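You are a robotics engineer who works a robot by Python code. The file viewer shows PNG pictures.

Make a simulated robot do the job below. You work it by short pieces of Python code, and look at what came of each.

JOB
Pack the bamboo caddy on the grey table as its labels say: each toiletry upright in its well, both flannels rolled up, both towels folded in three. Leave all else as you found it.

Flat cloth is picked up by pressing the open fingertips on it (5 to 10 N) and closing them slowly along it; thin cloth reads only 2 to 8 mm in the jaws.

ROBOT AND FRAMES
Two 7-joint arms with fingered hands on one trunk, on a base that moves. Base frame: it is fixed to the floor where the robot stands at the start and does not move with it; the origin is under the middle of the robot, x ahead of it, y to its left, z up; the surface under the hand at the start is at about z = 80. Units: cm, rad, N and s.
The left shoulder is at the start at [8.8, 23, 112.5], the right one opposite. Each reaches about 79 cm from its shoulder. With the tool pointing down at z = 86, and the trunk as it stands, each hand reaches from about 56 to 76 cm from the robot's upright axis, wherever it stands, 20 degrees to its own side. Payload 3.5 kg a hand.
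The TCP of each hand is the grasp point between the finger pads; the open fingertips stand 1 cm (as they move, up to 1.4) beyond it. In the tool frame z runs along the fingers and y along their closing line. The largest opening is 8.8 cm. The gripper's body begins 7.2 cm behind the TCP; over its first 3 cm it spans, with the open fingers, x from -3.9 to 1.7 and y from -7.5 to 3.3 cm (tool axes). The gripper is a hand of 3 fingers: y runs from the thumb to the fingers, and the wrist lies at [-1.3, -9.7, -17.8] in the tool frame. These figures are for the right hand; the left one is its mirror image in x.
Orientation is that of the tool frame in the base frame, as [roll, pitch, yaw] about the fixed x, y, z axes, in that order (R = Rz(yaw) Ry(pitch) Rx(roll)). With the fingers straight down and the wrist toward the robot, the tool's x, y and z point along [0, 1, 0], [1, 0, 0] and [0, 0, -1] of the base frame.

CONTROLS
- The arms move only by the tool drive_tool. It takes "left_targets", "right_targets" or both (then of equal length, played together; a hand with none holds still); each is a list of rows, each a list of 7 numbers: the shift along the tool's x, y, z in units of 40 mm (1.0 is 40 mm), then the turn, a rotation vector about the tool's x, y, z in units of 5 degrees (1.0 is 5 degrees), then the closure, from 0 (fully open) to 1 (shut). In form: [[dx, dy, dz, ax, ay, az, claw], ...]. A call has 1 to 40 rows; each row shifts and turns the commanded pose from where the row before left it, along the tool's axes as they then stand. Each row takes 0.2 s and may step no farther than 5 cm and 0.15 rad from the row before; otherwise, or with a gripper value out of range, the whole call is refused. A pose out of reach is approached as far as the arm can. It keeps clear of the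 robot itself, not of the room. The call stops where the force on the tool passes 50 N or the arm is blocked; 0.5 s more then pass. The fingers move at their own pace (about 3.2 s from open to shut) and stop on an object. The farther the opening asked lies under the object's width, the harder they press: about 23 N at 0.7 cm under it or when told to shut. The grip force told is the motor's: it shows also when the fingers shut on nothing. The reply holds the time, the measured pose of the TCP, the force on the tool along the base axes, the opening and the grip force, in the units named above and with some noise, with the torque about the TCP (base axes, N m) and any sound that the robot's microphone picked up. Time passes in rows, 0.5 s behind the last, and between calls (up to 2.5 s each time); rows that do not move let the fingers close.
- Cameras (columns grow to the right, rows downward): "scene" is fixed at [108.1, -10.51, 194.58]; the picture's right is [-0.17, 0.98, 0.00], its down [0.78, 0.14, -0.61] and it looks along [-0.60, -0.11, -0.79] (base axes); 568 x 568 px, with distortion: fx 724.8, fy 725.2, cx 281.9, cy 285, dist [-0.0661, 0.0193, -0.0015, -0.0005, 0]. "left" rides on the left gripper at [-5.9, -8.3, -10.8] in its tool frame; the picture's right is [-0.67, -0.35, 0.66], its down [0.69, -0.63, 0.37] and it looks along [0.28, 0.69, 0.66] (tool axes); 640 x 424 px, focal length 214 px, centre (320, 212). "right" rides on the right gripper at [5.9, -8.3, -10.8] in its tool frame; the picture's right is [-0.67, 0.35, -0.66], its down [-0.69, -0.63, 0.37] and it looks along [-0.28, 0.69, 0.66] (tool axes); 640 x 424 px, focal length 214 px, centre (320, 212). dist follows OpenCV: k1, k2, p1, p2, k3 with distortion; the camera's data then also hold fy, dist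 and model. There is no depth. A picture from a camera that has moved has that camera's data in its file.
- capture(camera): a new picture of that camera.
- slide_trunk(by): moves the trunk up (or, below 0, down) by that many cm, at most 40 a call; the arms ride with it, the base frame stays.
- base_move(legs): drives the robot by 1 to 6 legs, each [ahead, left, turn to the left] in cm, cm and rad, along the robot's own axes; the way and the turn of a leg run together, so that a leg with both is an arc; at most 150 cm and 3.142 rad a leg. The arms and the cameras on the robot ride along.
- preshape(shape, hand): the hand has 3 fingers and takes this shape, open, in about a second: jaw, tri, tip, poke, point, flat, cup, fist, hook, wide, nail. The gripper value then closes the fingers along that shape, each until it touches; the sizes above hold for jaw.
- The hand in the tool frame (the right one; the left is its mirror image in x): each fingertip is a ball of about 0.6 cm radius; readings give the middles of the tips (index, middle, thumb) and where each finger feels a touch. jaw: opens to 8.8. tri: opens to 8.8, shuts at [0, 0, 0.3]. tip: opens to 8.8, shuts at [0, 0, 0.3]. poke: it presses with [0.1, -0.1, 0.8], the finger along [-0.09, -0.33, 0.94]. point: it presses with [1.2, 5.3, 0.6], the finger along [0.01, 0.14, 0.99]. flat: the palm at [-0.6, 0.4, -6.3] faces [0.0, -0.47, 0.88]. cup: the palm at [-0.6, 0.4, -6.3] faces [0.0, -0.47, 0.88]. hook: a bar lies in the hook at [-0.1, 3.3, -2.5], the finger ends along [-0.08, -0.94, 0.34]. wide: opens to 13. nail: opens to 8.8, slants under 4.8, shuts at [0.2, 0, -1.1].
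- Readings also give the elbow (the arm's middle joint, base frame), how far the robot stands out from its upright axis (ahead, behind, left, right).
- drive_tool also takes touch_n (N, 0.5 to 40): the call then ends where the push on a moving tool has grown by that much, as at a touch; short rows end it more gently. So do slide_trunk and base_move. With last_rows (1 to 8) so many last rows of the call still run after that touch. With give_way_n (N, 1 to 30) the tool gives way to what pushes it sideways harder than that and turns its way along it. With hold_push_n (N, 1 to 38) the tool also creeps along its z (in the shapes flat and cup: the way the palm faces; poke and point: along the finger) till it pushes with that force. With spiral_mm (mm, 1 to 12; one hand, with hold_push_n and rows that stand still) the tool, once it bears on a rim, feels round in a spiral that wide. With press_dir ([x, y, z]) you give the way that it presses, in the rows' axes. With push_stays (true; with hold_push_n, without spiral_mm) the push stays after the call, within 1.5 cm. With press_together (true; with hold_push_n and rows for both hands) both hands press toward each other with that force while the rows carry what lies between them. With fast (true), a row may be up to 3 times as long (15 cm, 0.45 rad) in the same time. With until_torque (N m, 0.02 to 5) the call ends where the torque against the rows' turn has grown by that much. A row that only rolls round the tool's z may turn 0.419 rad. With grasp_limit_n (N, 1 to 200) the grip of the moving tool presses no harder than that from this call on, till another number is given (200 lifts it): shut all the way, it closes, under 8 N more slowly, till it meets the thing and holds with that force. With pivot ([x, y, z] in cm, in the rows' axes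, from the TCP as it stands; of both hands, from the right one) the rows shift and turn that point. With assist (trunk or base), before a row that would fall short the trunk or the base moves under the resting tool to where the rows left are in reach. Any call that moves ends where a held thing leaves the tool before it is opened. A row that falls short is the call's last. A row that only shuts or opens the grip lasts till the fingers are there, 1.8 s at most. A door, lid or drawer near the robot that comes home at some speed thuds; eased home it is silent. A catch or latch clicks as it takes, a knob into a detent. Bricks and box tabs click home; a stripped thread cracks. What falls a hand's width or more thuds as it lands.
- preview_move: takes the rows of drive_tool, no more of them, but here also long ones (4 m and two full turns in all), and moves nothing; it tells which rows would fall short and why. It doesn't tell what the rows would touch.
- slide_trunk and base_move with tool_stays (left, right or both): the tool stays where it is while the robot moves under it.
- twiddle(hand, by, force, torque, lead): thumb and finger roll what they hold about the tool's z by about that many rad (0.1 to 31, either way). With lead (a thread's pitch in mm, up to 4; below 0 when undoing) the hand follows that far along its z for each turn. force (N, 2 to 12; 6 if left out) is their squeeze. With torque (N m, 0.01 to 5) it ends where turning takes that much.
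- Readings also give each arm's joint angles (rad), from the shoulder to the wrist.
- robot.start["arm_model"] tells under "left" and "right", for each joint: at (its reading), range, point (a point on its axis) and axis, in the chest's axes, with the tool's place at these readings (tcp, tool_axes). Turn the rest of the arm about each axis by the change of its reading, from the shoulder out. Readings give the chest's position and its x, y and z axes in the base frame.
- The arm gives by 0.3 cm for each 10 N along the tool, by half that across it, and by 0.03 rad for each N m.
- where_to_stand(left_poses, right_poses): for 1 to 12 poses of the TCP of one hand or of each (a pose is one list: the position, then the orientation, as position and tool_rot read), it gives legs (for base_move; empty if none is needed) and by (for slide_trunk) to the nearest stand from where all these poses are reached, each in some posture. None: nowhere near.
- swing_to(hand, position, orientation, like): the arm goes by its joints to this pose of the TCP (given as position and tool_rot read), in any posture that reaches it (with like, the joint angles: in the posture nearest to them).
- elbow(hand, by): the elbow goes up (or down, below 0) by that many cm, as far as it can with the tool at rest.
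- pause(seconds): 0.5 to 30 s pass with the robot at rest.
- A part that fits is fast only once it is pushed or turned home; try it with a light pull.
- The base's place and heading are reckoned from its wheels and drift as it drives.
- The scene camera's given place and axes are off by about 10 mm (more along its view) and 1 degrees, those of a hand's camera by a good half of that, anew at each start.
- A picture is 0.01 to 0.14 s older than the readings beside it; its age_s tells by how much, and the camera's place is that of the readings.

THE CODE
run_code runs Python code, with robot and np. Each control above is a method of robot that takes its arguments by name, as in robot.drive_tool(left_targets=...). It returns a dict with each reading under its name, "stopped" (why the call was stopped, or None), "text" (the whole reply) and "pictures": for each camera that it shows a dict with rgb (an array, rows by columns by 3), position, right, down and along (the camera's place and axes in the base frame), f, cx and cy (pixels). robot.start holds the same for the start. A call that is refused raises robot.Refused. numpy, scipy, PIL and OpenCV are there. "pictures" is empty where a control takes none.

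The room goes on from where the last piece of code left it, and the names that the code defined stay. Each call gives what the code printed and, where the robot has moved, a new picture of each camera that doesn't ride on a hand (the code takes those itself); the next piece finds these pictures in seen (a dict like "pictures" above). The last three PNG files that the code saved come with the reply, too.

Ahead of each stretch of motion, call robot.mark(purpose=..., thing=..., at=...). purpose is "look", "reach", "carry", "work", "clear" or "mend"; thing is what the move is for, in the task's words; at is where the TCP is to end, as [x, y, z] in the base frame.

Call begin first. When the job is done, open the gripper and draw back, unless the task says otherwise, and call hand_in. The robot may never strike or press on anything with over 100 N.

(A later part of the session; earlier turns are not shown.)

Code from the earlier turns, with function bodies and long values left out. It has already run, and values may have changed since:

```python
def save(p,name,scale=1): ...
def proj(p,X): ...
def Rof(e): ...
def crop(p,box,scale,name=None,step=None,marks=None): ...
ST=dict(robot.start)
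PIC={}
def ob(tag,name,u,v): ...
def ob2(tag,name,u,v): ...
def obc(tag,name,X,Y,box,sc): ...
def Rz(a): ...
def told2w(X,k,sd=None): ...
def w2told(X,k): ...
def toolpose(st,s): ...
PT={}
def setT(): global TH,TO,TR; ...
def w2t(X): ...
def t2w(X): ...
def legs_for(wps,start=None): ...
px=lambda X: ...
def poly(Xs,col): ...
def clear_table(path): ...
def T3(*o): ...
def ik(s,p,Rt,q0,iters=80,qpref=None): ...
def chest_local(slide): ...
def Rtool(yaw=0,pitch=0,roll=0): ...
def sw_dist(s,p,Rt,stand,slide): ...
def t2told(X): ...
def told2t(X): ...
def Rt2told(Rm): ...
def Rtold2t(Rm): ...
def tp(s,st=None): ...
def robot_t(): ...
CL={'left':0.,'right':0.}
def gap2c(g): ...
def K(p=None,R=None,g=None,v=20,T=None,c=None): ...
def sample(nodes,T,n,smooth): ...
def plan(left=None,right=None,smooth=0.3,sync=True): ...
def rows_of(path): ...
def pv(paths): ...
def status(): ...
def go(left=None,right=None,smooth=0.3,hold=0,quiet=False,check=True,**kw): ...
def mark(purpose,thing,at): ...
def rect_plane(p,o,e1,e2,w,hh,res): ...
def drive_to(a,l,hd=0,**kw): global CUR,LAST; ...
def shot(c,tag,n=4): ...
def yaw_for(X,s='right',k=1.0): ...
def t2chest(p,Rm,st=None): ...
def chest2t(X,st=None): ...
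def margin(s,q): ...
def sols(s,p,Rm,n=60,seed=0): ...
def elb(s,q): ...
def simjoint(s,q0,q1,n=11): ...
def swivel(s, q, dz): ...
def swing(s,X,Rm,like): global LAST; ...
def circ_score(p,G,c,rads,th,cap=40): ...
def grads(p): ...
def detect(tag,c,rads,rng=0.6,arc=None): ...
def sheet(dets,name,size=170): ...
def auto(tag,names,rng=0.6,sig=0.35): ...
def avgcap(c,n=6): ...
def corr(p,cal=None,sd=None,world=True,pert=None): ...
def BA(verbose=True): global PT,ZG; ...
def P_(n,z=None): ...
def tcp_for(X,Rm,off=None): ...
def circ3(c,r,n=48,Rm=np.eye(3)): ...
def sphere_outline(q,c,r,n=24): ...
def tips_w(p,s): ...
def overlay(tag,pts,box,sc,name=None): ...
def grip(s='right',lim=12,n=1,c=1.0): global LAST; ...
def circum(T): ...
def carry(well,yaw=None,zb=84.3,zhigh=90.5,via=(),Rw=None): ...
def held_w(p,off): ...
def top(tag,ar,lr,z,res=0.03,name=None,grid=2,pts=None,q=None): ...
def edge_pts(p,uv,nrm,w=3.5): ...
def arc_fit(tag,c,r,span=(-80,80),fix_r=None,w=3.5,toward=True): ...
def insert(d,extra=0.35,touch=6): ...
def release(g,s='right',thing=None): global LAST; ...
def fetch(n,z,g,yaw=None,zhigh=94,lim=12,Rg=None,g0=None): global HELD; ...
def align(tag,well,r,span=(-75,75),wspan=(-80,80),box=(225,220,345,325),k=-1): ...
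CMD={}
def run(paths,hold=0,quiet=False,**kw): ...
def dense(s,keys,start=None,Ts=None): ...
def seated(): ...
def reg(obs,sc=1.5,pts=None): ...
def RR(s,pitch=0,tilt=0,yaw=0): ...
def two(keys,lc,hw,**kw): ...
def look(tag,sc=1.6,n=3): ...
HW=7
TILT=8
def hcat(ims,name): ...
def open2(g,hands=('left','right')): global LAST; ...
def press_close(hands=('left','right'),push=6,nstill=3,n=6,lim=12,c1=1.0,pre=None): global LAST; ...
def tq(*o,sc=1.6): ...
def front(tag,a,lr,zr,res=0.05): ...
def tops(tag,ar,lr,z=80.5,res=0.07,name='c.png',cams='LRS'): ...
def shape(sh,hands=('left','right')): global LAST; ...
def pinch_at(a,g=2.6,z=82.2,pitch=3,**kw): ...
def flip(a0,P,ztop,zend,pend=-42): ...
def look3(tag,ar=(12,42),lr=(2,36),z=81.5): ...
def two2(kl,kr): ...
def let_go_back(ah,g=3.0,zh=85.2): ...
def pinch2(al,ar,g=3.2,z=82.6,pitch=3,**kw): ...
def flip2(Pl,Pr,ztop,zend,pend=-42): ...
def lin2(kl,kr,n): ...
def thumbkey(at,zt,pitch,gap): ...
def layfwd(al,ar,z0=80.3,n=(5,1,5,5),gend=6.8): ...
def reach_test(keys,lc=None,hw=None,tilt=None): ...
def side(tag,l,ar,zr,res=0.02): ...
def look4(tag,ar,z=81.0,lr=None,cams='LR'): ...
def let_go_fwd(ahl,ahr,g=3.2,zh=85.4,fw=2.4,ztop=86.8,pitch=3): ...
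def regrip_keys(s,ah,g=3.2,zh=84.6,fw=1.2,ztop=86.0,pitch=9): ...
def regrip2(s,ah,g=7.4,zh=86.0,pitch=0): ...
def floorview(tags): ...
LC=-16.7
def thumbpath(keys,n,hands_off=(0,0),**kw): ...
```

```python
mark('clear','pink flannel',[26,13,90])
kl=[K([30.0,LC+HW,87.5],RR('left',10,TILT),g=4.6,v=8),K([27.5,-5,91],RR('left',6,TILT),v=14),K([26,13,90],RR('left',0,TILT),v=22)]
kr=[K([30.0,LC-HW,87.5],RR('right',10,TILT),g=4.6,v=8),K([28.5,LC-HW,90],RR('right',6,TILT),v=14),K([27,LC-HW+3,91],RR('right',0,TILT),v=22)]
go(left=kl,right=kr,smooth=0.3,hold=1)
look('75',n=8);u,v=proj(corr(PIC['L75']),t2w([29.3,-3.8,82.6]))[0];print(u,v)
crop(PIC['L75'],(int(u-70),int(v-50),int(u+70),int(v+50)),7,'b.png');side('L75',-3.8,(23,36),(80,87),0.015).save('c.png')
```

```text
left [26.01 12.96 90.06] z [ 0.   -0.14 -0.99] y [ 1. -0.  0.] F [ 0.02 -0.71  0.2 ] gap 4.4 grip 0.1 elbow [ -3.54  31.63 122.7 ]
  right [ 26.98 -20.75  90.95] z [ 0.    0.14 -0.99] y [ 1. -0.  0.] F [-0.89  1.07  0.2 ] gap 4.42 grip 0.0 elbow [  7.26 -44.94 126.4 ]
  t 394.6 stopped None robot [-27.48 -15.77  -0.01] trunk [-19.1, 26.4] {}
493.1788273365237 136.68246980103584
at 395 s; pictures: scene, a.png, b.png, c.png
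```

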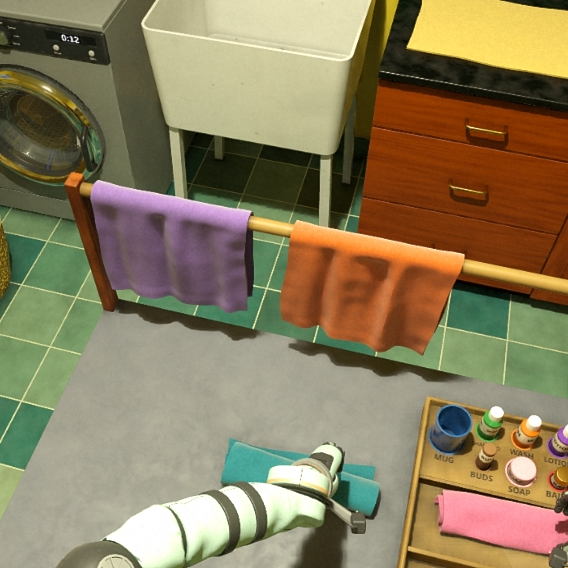

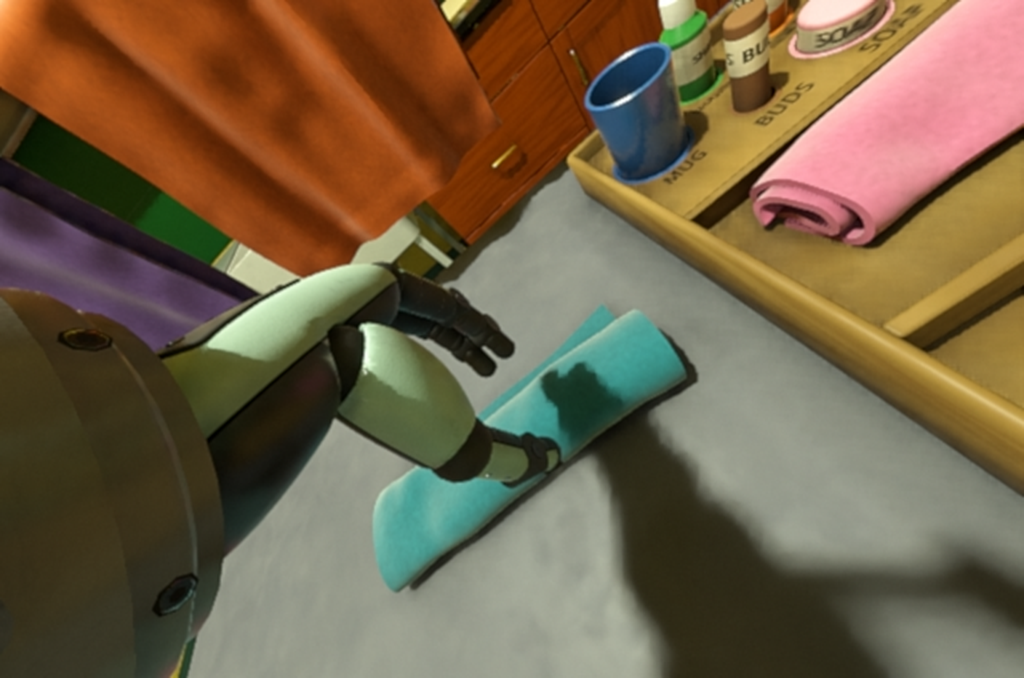

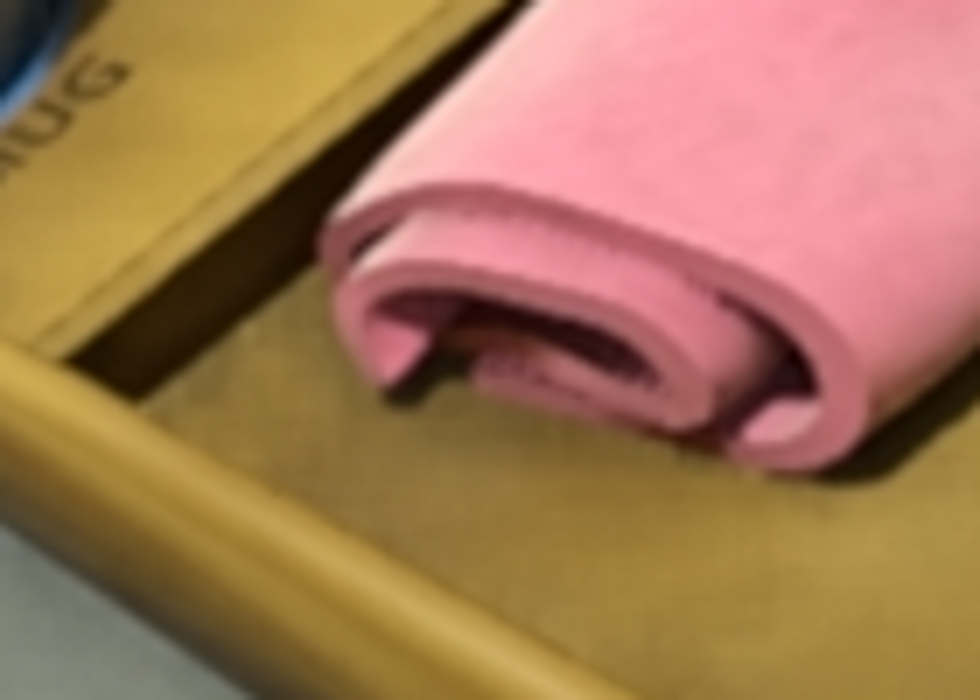

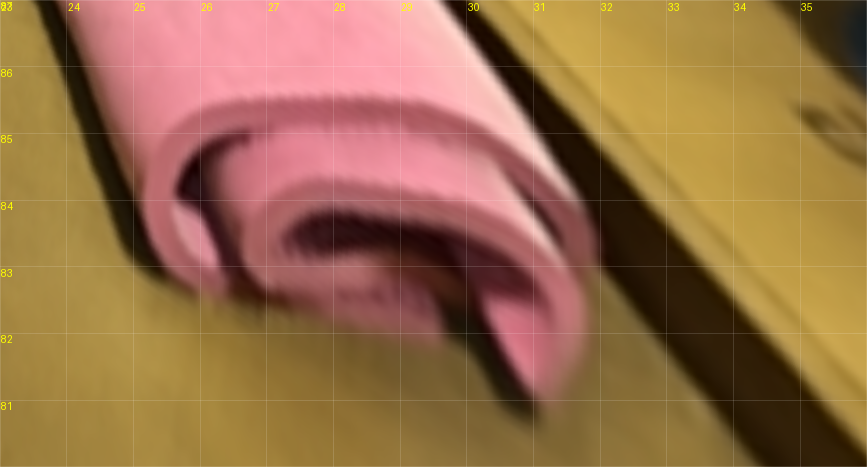

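```python
tops('75',(18,38),(-35,1),82.6,res=0.06,name='a.png',cams='RS');save(PIC['R75'],'b.png',1.6)
crop(PIC['L75'],(210,160,460,390),4,'c.png',20)
```

```text
at 395 s; pictures: a.png, b.png, c.png
```

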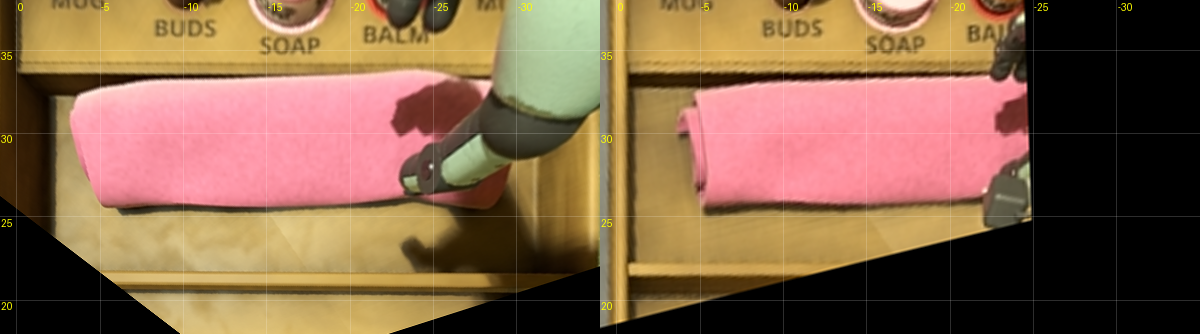

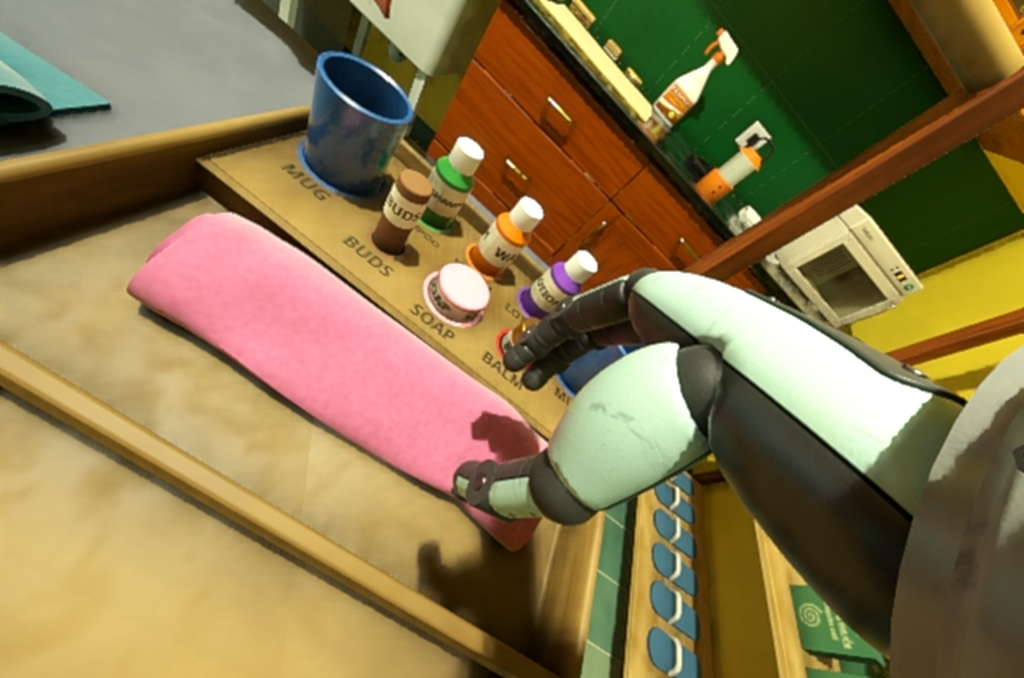

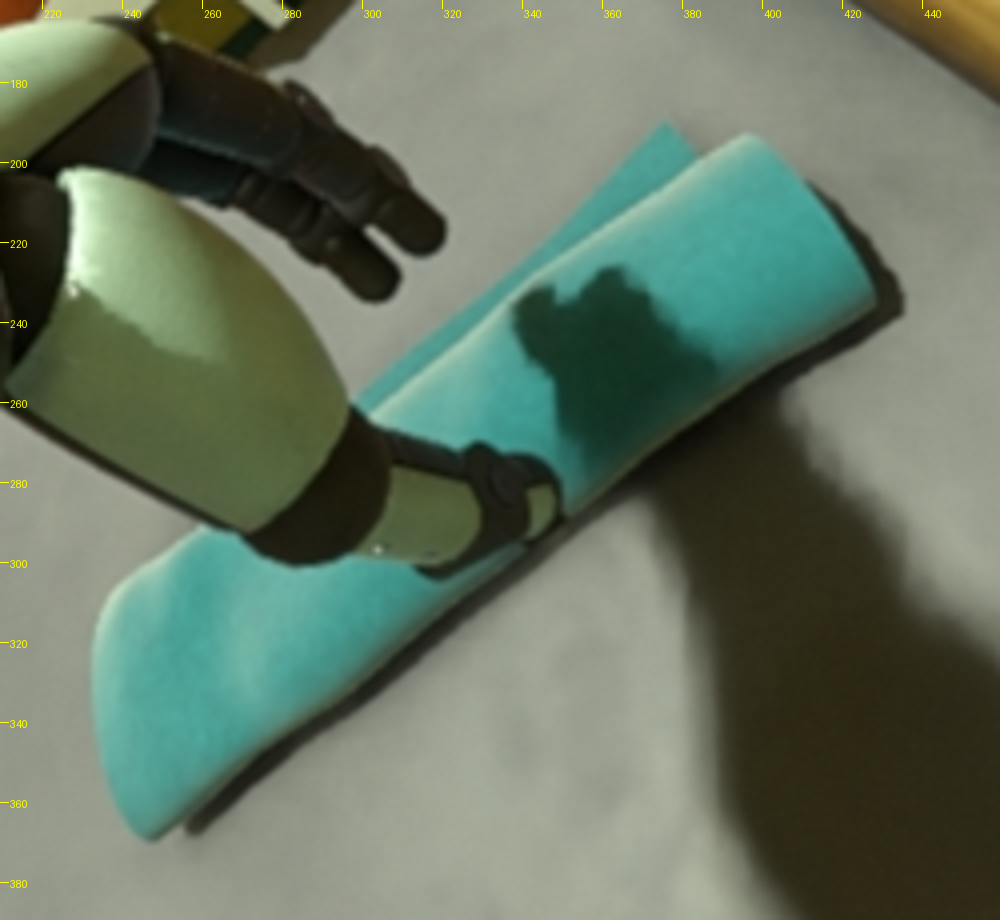

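```python
mark('look','pink flannel',[26,-46,90])
go(right=[K([26,-46,90],RR('right',0,TILT),v=22)],smooth=0.3,hold=1)
shot('right','R76',10);u,v=proj(corr(PIC['R76']),t2w([29.3,-29.3,82.6]))[0];print(u,v)
save(PIC['R76'],'a.png',1.6)
crop(PIC['R76'],(int(u-70),int(v-50),int(u+70),int(v+50)),7,'b.png');side('R76',-29.5,(23,36),(80,87),0.015).save('c.png')
```

```text
left [26.02 12.88 90.08] z [ 0.   -0.14 -0.99] y [ 1. -0.  0.] F [0.36 0.26 0.3 ] gap 4.4 grip 0.0 elbow [ -3.44  31.65 122.7 ]
  right [ 26.02 -45.92  89.97] z [-0.    0.14 -0.99] y [ 1.  0. -0.] F [-0.43  0.74  1.1 ] gap 4.42 grip 0.1 elbow [ -4.45 -63.77 122.1 ]
  t 397.2 stopped None robot [-27.48 -15.78  -0.01] trunk [-19.1, 26.4] {}
128.76966828839105 137.30919944179112
at 397 s; pictures: scene, a.png, b.png, c.png
```

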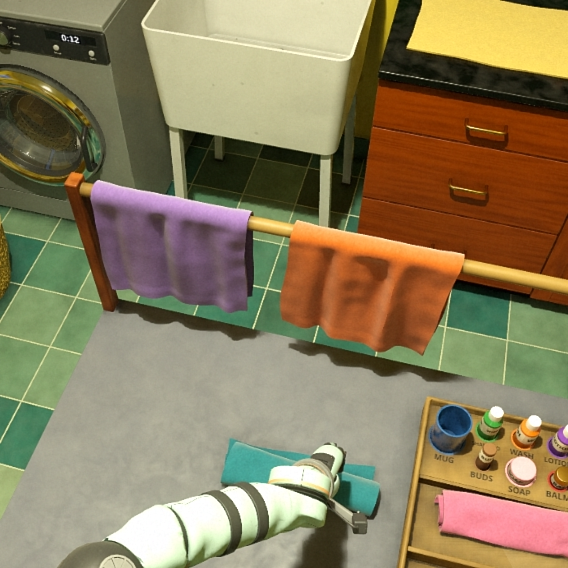

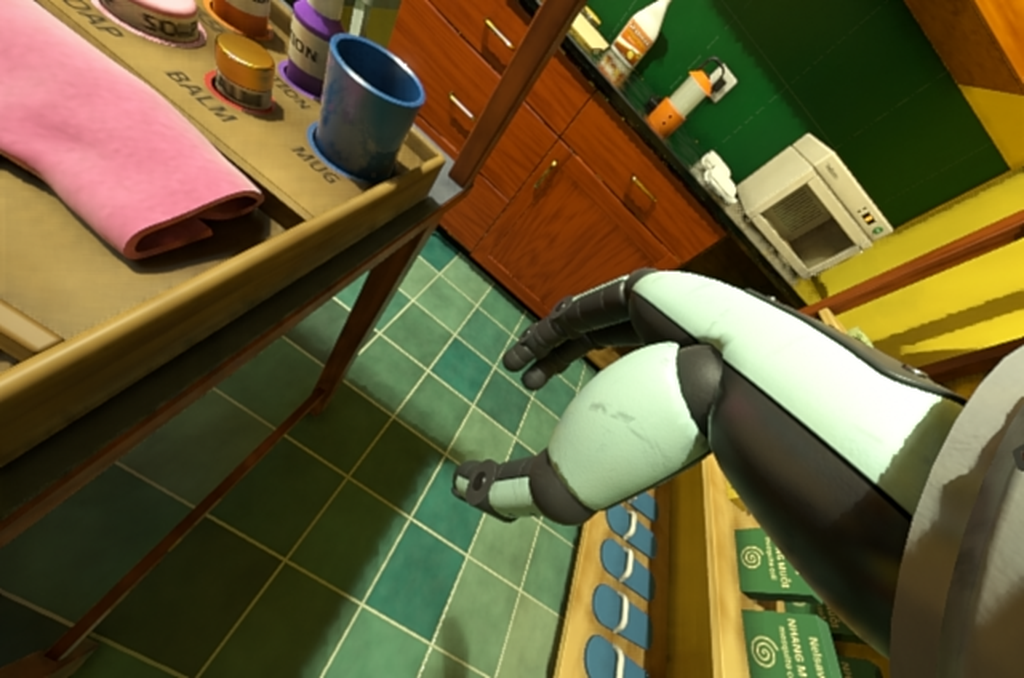

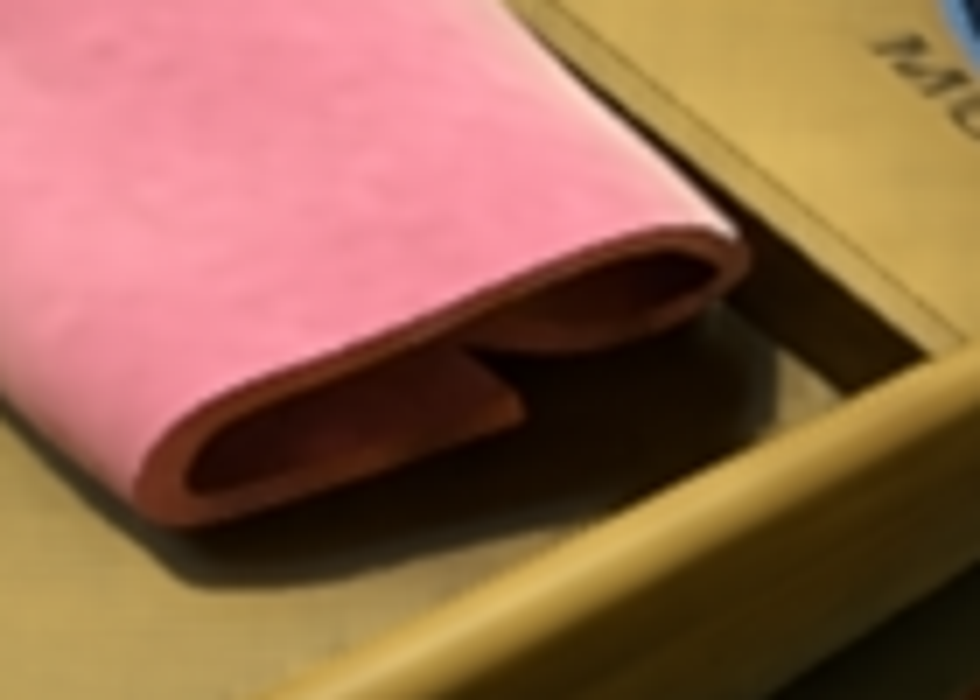

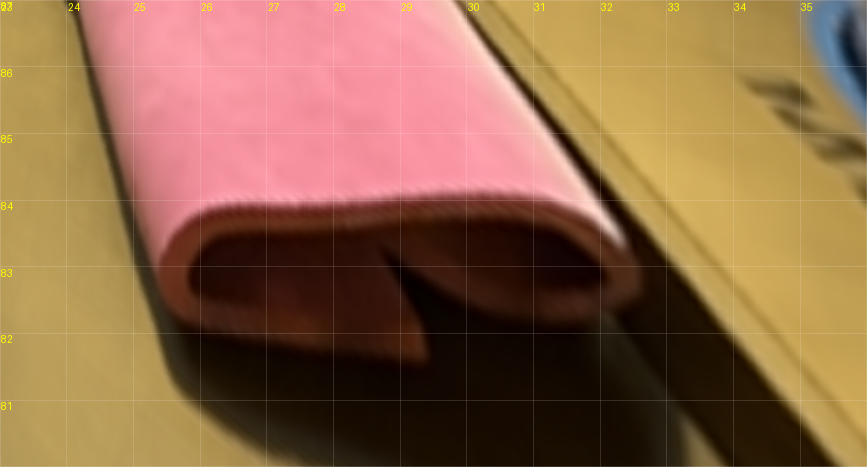

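```python
a0=robot_t()[0]
for pt in(25,35,42):
    for rel in(42,44,46,48,50,54):
        print(pt,rel,reach_test([(a0+54,88,0),(a0+rel+6,85,10),(a0+rel,82.6,pt)])[:130].replace('\n',' | '))
for rel in(66,68,70,72):
    print(rel,reach_test([(a0+54,88,0),(a0+rel,81.5,-10)])[:130].replace('\n',' | '))
for rel,z in((40,104),(44,104),(48,104),(54,104)):
    print(rel,z,reach_test([(a0+54,88,0),(a0+54,104,5),(a0+rel,z,5)])[:130].replace('\n',' | '))
```

```text
25 42 every row is in reach | left fingertips at the last pose, as now bent (base frame): [[75.1, 18.6, 83.6], [74.7, 17.2, 83.5], [80.1, 
25 44 every row is in reach | left fingertips at the last pose, as now bent (base frame): [[73.1, 18.9, 83.6], [72.7, 17.6, 83.5], [78.1, 
25 46 every row is in reach | left fingertips at the last pose, as now bent (base frame): [[71.1, 19.2, 83.6], [70.7, 17.9, 83.5], [76.1, 
25 48 every row is in reach | left fingertips at the last pose, as now bent (base frame): [[69.2, 19.6, 83.6], [68.8, 18.2, 83.5], [74.1, 
25 50 every row is in reach | left fingertips at the last pose, as now bent (base frame): [[67.2, 19.9, 83.6], [66.8, 18.6, 83.5], [72.2, 
25 54 every row is in reach | left fingertips at the last pose, as now bent (base frame): [[63.2, 20.6, 83.6], [62.8, 19.2, 83.5], [68.2, 
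35 42 every row is in reach | left fingertips at the last pose, as now bent (base frame): [[75.3, 18.5, 84.1], [74.9, 17.2, 84.0], [79.8, 
35 44 every row is in reach | left fingertips at the last pose, as now bent (base frame): [[73.3, 18.9, 84.1], [72.9, 17.5, 84.0], [77.8, 
35 46 every row is in reach | left fingertips at the last pose, as now bent (base frame): [[71.3, 19.2, 84.1], [70.9, 17.9, 84.0], [75.8, 
35 48 every row is in reach | left fingertips at the last pose, as now bent (base frame): [[69.4, 19.5, 84.1], [68.9, 18.2, 84.0], [73.9, 
35 50 every row is in reach | left fingertips at the last pose, as now bent (base frame): [[67.4, 19.9, 84.1], [67.0, 18.5, 84.0], [71.9, 
35 54 every row is in reach | left fingertips at the last pose, as now bent (base frame): [[63.4, 20.5, 84.1], [63.0, 19.2, 83.9], [67.9, 
42 42 every row is in reach | left fingertips at the last pose, as now bent (base frame): [[75.5, 18.5, 84.4], [75.0, 17.2, 84.3], [79.5, 
42 44 every row is in reach | left fingertips at the last pose, as now bent (base frame): [[73.5, 18.8, 84.4], [73.1, 17.5, 84.3], [77.6, 
42 46 every row is in reach | left fingertips at the last pose, as now bent (base frame): [[71.5, 19.2, 84.3], [71.1, 17.8, 84.3], [75.6, 
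42 48 every row is in reach | left fingertips at the last pose, as now bent (base frame): [[69.6, 19.5, 84.3], [69.1, 18.2, 84.3], [73.6, 
42 50 every row is in reach | left fingertips at the last pose, as now bent (base frame): [[67.6, 19.8, 84.3], [67.1, 18.5, 84.3], [71.6, 
42 54 every row is in reach | left fingertips at the last pose, as now bent (base frame): [[63.6, 20.5, 84.3], [63.2, 19.2, 84.3], [67.7, 
66 every row is in reach | left fingertips at the last pose, as now bent (base frame): [[51.3, 22.6, 80.8], [51.0, 21.2, 80.6], [56.8, 
68 every row is in reach | left fingertips at the last pose, as now bent (base frame): [[49.4, 22.9, 80.8], [49.1, 21.6, 80.6], [54.8, 
70 every row is in reach | left fingertips at the last pose, as now bent (base frame): [[47.4, 23.2, 80.8], [47.1, 21.9, 80.6], [52.8, 
72 left hand would fall short: row 2 (row 2: the arm is stretched; short by 0.3 cm and 0.0 rad; the last pose is in reach with the tr
40 104 every row is in reach | left fingertips at the last pose, as now bent (base frame): [[76.8, 18.2, 104.1], [76.5, 16.9, 103.9], [82.3
44 104 every row is in reach | left fingertips at the last pose, as now bent (base frame): [[72.9, 18.9, 104.1], [72.5, 17.6, 103.9], [78.4
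48 104 every row is in reach | left fingertips at the last pose, as now bent (base frame): [[68.9, 19.6, 104.1], [68.6, 18.2, 103.9], [74.5
54 104 every row is in reach | left fingertips at the last pose, as now bent (base frame): [[63.0, 20.6, 104.0], [62.7, 19.2, 103.9], [68.5
at 397 s; pictures: scene
```

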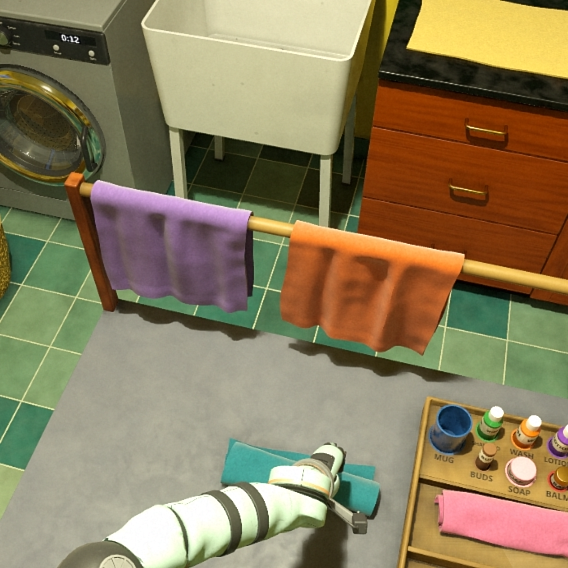

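```python
mark('mend','pink flannel',[26.5,LC,82.4])
go(left=[K([26.3,LC+HW+4,89],RR('left',5,TILT),g=3.0,v=22),K([26.3,LC+HW,86.3],RR('left',6,TILT),v=10),K([26.3,LC+HW,83.3],RR('left',6,TILT),v=7)],
   right=[K([26.5,LC-HW-4,89],RR('right',5,TILT),g=3.0,v=22),K([26.5,LC-HW,86.3],RR('right',6,TILT),v=10),K([26.5,LC-HW,83.3],RR('right',6,TILT),v=7)],smooth=0.3,quiet=True)
press_close(nstill=5,n=6,lim=15)
look4('77',(18,38),82.3,lr=(-35,1),cams='LRS')
```

```text
left [26.4  -9.66 82.75] z [ 0.1  -0.14 -0.99] y [1.  0.  0.1] F [ 0.25 -0.87  4.1 ] gap 0.56 grip 15.0 elbow [  9.94  16.78 116.3 ]
  right [ 26.65 -23.59  82.57] z [ 0.11  0.14 -0.98] y [ 0.99 -0.    0.11] F [-0.98  2.17  3.2 ] gap 0.56 grip 6.9 elbow [  8.82 -50.56 115.  ]
  t 405.2 stopped stopped in row 10 (left hand): the held thing left the tool; the commanded pose is now the measured one robot [-27.48 -15.77  -0.01] trunk [-19.2, 26.3] {'left_mean force': [0.25, 0.92, 4.28], 'right_mean force': [0.91, -1.08, 3.32]}
at 405 s; pictures: scene, a.png, b.png, c.png
```

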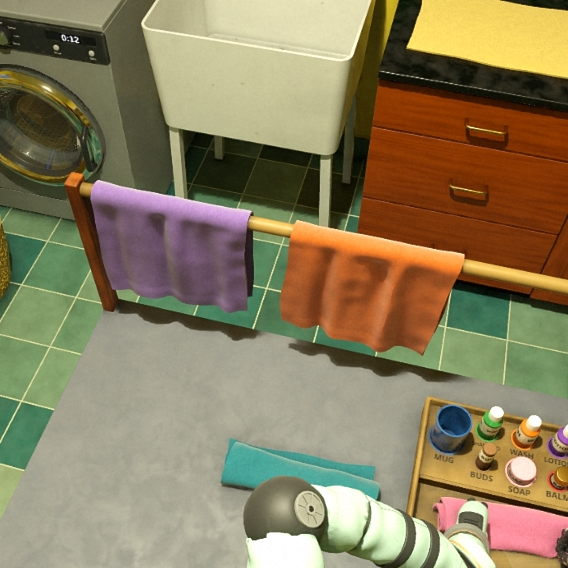

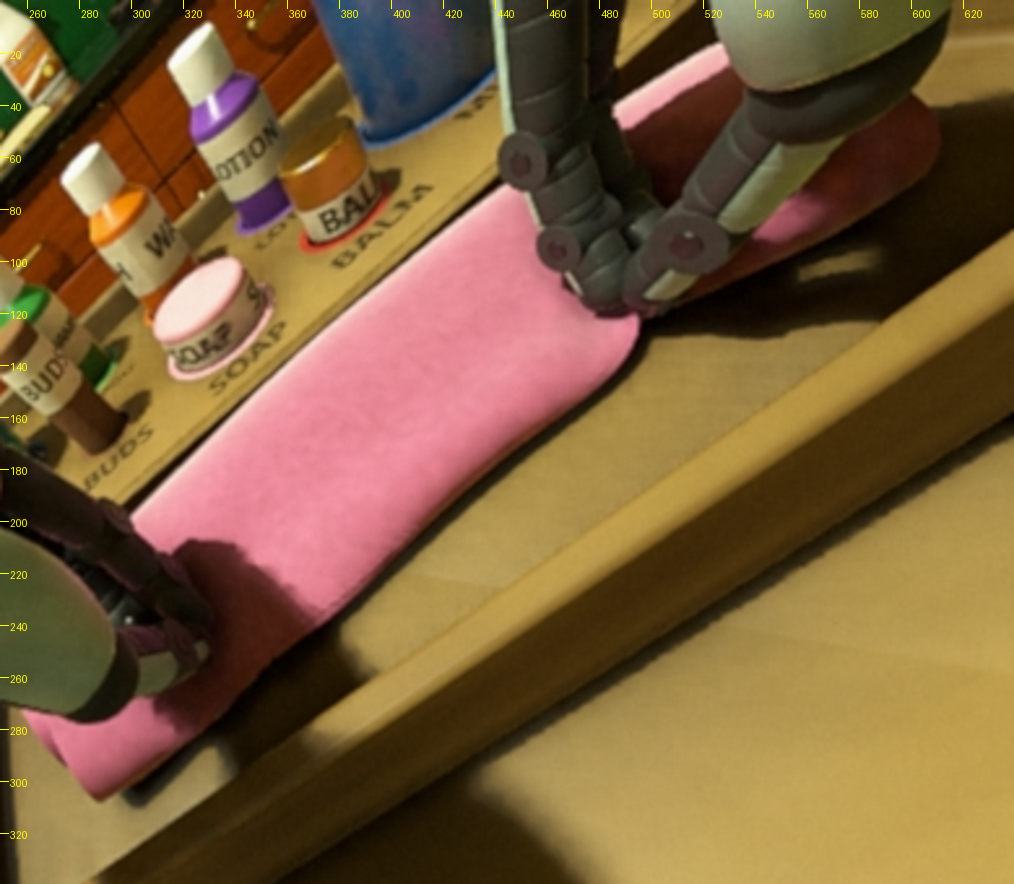

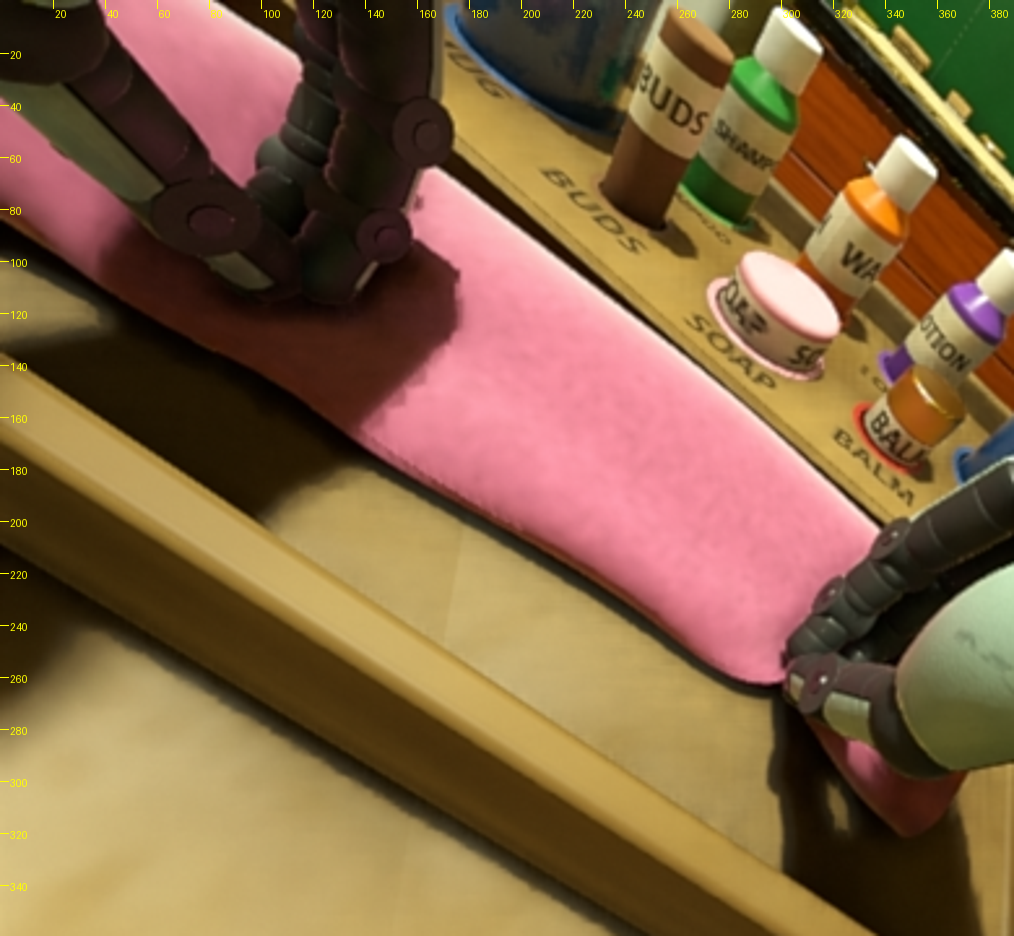

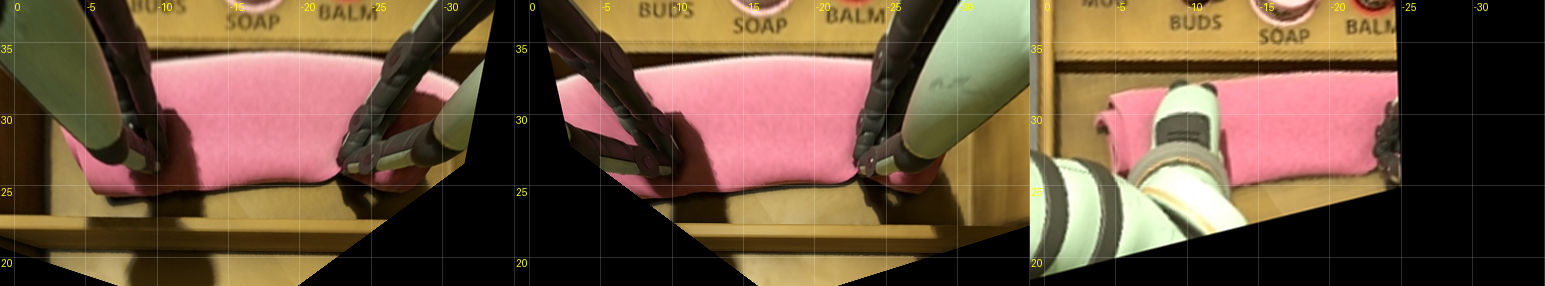

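```python
def in_tool(tag,X):
    p=corr(PIC['R'+tag]);M=np.stack([p['right'],p['down'],p['along']],1)
    C=np.array([[-0.67,0.35,-0.66],[-0.69,-0.63,0.37],[-0.28,0.69,0.66]]).T;U,_,Vt=np.linalg.svd(C);C=U@Vt
    return np.array([5.9,-8.3,-10.8])+C@(M.T@(t2w(X)-p['position']))
for tag,L,R in(('77',(513,94),(314,262)),('54',(561,101),(303,291)),('44',(593,107),(296,314))):
    X,e=tq(('L'+tag,*L),('R'+tag,*R),sc=1);print(tag,np.round(in_tool(tag,X),2),e)
print(ST['left_fingertips'],ST['right_fingertips'],ST['right_gripper_force'],ST['right_finger_gap'])
crop(PIC['L77'],(400,0,640,160),4.2,'a.png',20);crop(PIC['L54'],(400,0,640,160),4.2,'b.png',20)
```

```text
77 [ 1.   -2.01 -1.98] [0.06, 0.06]
54 [ 0.92 -3.7  -2.07] [0.11, 0.11]
44 [ 0.66 -4.78 -1.9 ] [0.03, 0.03]
[[-0.56, 0.63, 0.21], [0.89, 0.6, 0.2], [-0.04, -0.11, -0.01]] [[0.47, 0.36, 0.21], [-0.91, 0.86, 0.23], [0.15, -0.29, 0.1]] 6.9 0.56
at 405 s; pictures: a.png, b.png
```

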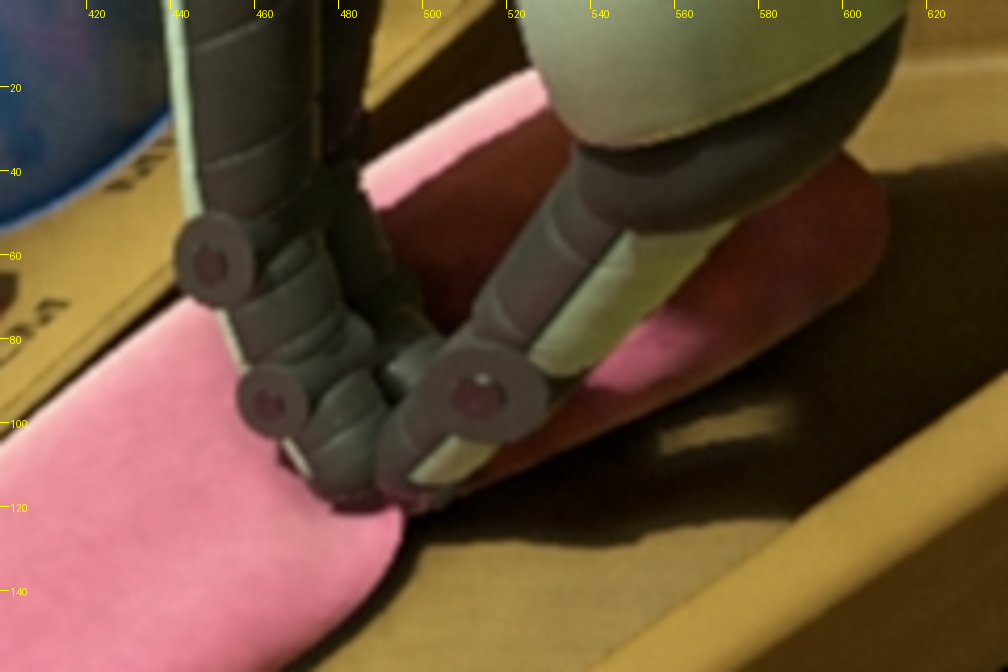

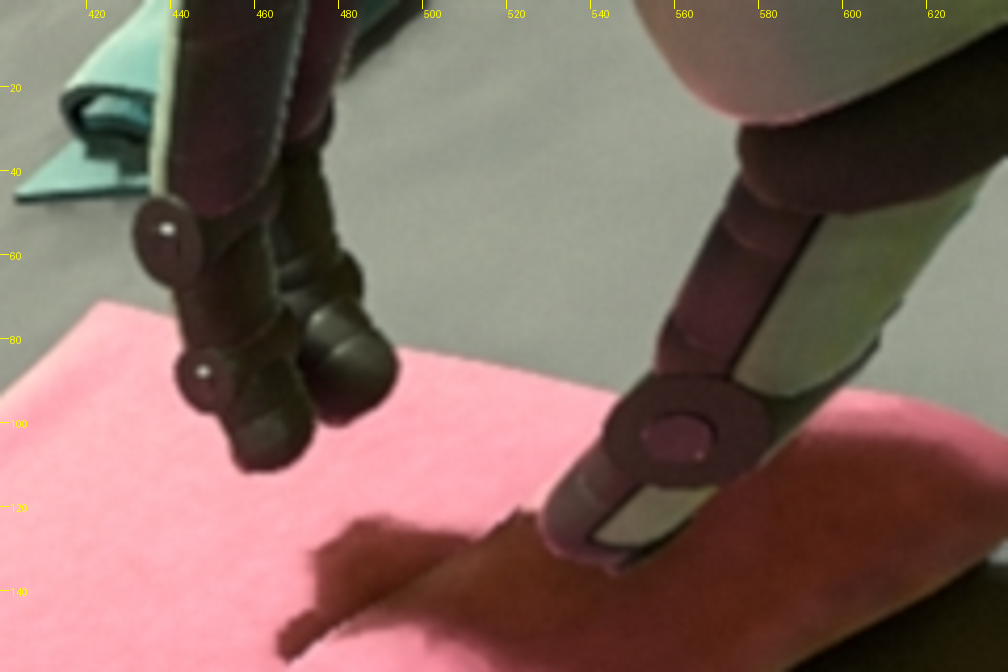

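```python
mark('mend','pink flannel',[26.9,LC,82.7])
CMD['left']=None;CMD['right']=None
def TK(s,at,zt,pt,g,v=6,T=None):
    t=thumbkey(at,zt,pt,g);return K([t[0],LC+(HW if s=='left' else -HW),t[1]],RR(s,pt,TILT),g=g,v=v,T=T)
kl=[TK('left',25.0,85.0,5,2.2,T=0.6),TK('left',23.9,84.8,3,2.2,T=0.3),TK('left',23.95,83.0,4,2.2),TK('left',25.2,82.0,23,2.2,T=0.6)]
kr=[TK('right',25.3,85.0,5,2.2,T=0.6),TK('right',24.9,84.8,8,2.2,T=0.3),TK('right',24.9,83.0,12,2.2),TK('right',25.3,82.0,23,2.2,T=0.6)]
go(left=kl,right=kr,smooth=0.15)
look4('78',(18,38),82.3,lr=(-35,1),cams='LRS')
```

```text
left [26.59 -9.67 83.16] z [ 0.39 -0.14 -0.91] y [ 0.92 -0.    0.39] F [ 0.23 -0.77 -0.7 ] gap 2.07 grip 0.1 elbow [ 10.04  17.41 112.4 ]
  right [ 26.71 -23.64  83.11] z [ 0.39  0.14 -0.91] y [0.92 0.   0.39] F [-1.1   0.52  3.3 ] gap 2.07 grip 0.1 elbow [  8.53 -51.22 111.6 ]
  t 407.8 stopped None robot [-27.48 -15.77  -0.01] trunk [-19.2, 26.3] {}
at 408 s; pictures: scene, a.png, b.png, c.png
```

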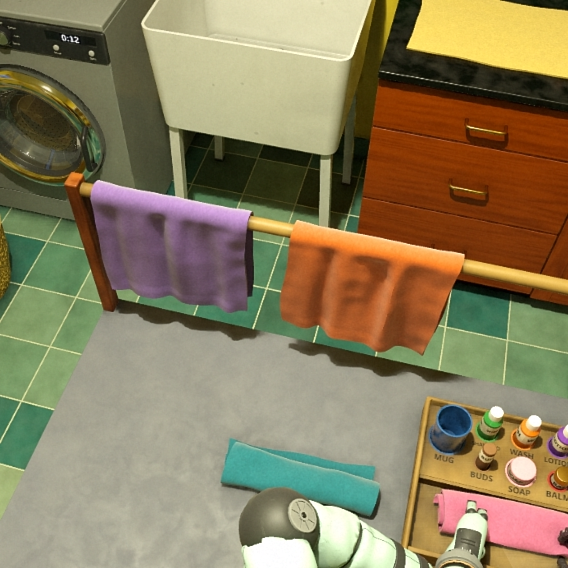

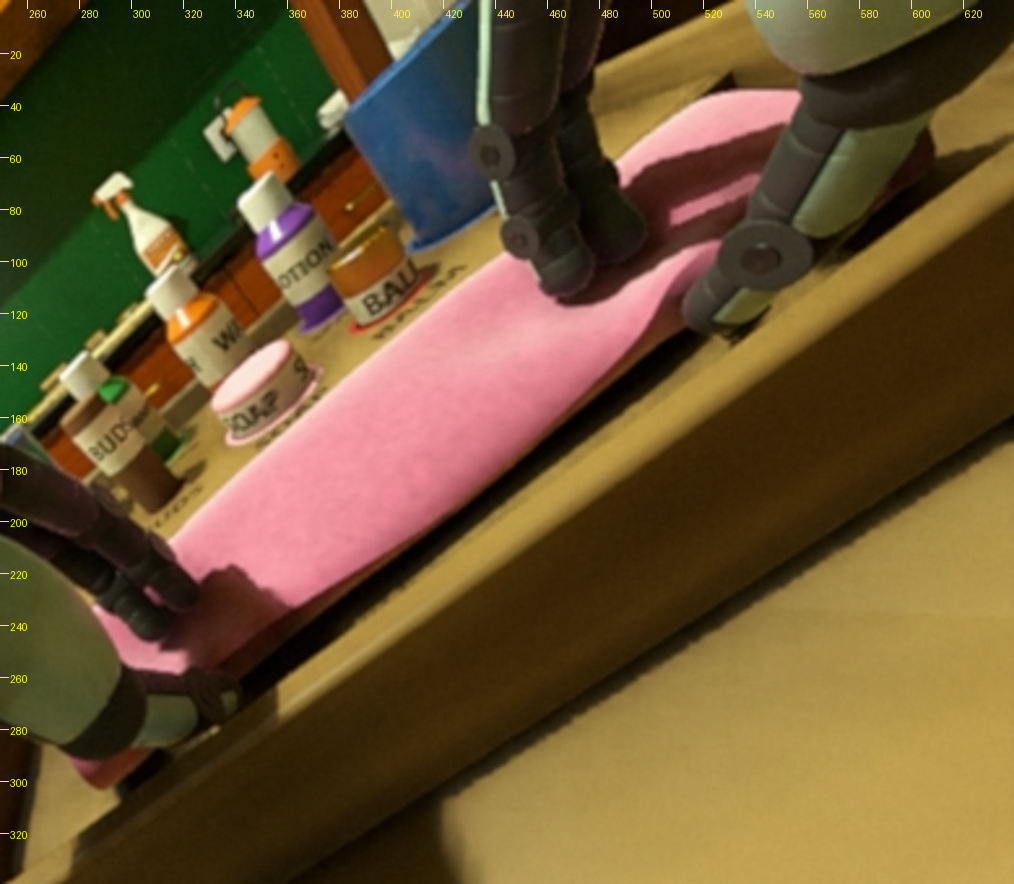

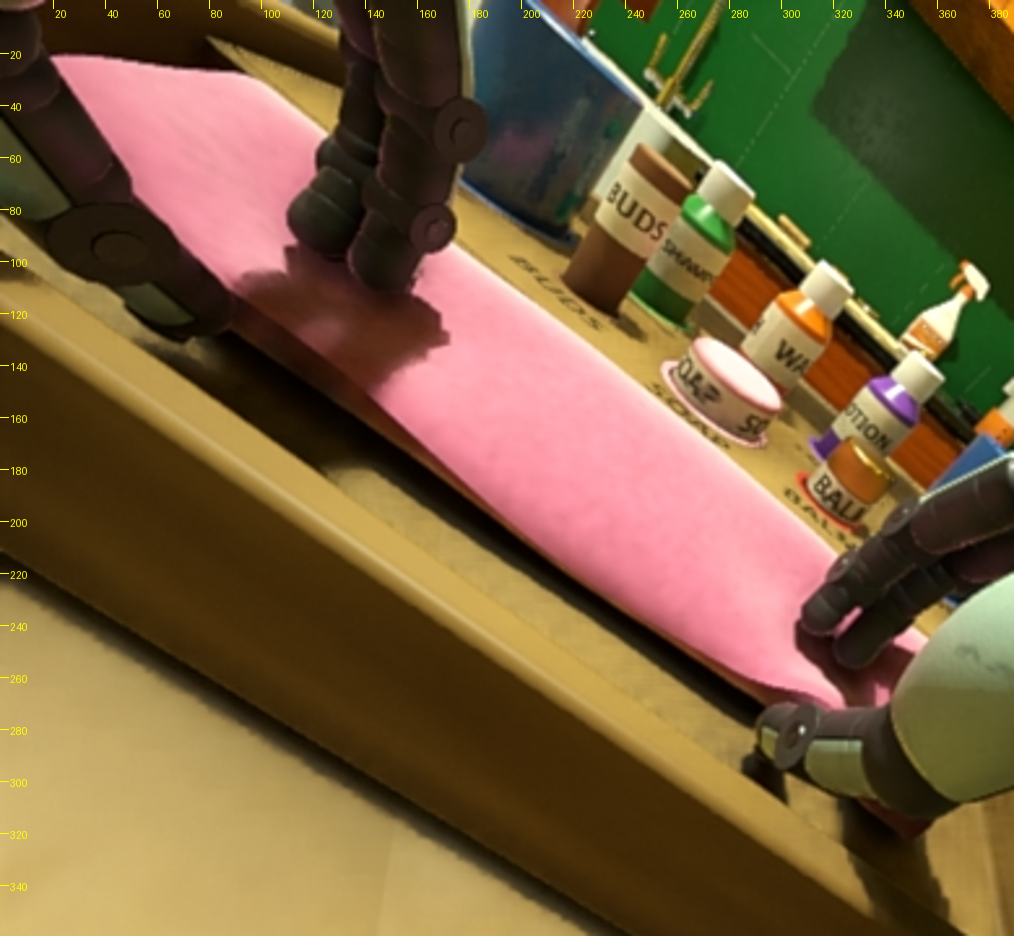

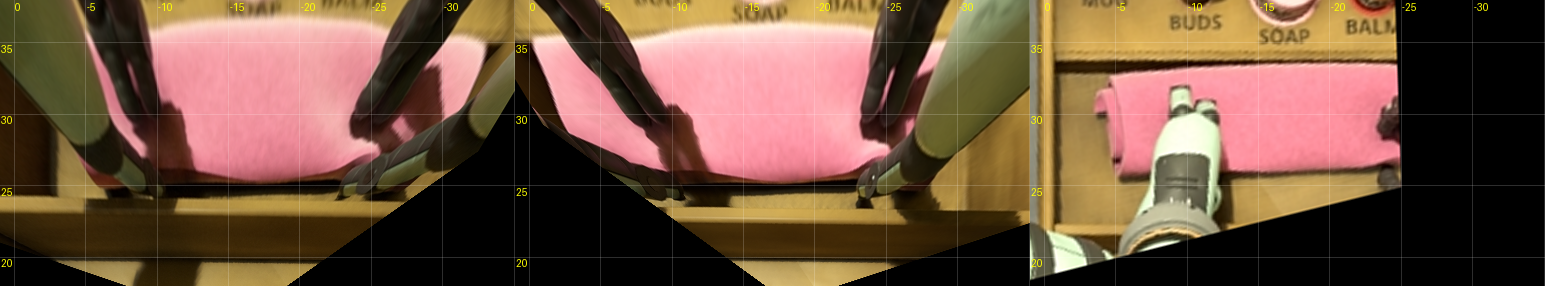

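```python
pre={}
for s,da in(('left',0.1),('right',0.6)):
    p,Rm=tp(s);pre[s]=[(p,Rm,CL[s]),(p+[da,0,-0.2],Rm,CL[s])]
press_close(nstill=3,n=5,lim=15,pre=pre)
print(ST['left_fingertips'],ST['right_fingertips'])
look4('79',(18,38),82.3,lr=(-35,1),cams='LRS')
```

```text
left [27.1  -9.86 82.3 ] z [ 0.39 -0.14 -0.91] y [ 0.92 -0.    0.4 ] F [ 1.09 -1.64  7.  ] gap 0.81 grip 14.8 elbow [ 10.09  17.11 111.6 ]
  right [ 27.59 -23.5   82.25] z [ 0.39  0.14 -0.91] y [0.92 0.   0.39] F [-1.2   0.51  4.3 ] gap 0.45 grip 14.8 elbow [  8.67 -50.89 110.8 ]
  t 412.9 stopped None robot [-27.48 -15.77  -0.01] trunk [-19.2, 26.3] {'left_mean force': [-0.67, 0.45, 5.56], 'right_mean force': [1.4, -0.95, 3.13]}
[[-0.4, 0.75, 0.37], [0.99, 0.93, 0.16], [-0.06, -0.58, 0.15]] [[0.35, 0.8, 0.28], [-1.03, 0.83, 0.24], [-0.02, -0.43, 0.08]]
at 413 s; pictures: scene, a.png, b.png, c.png
```

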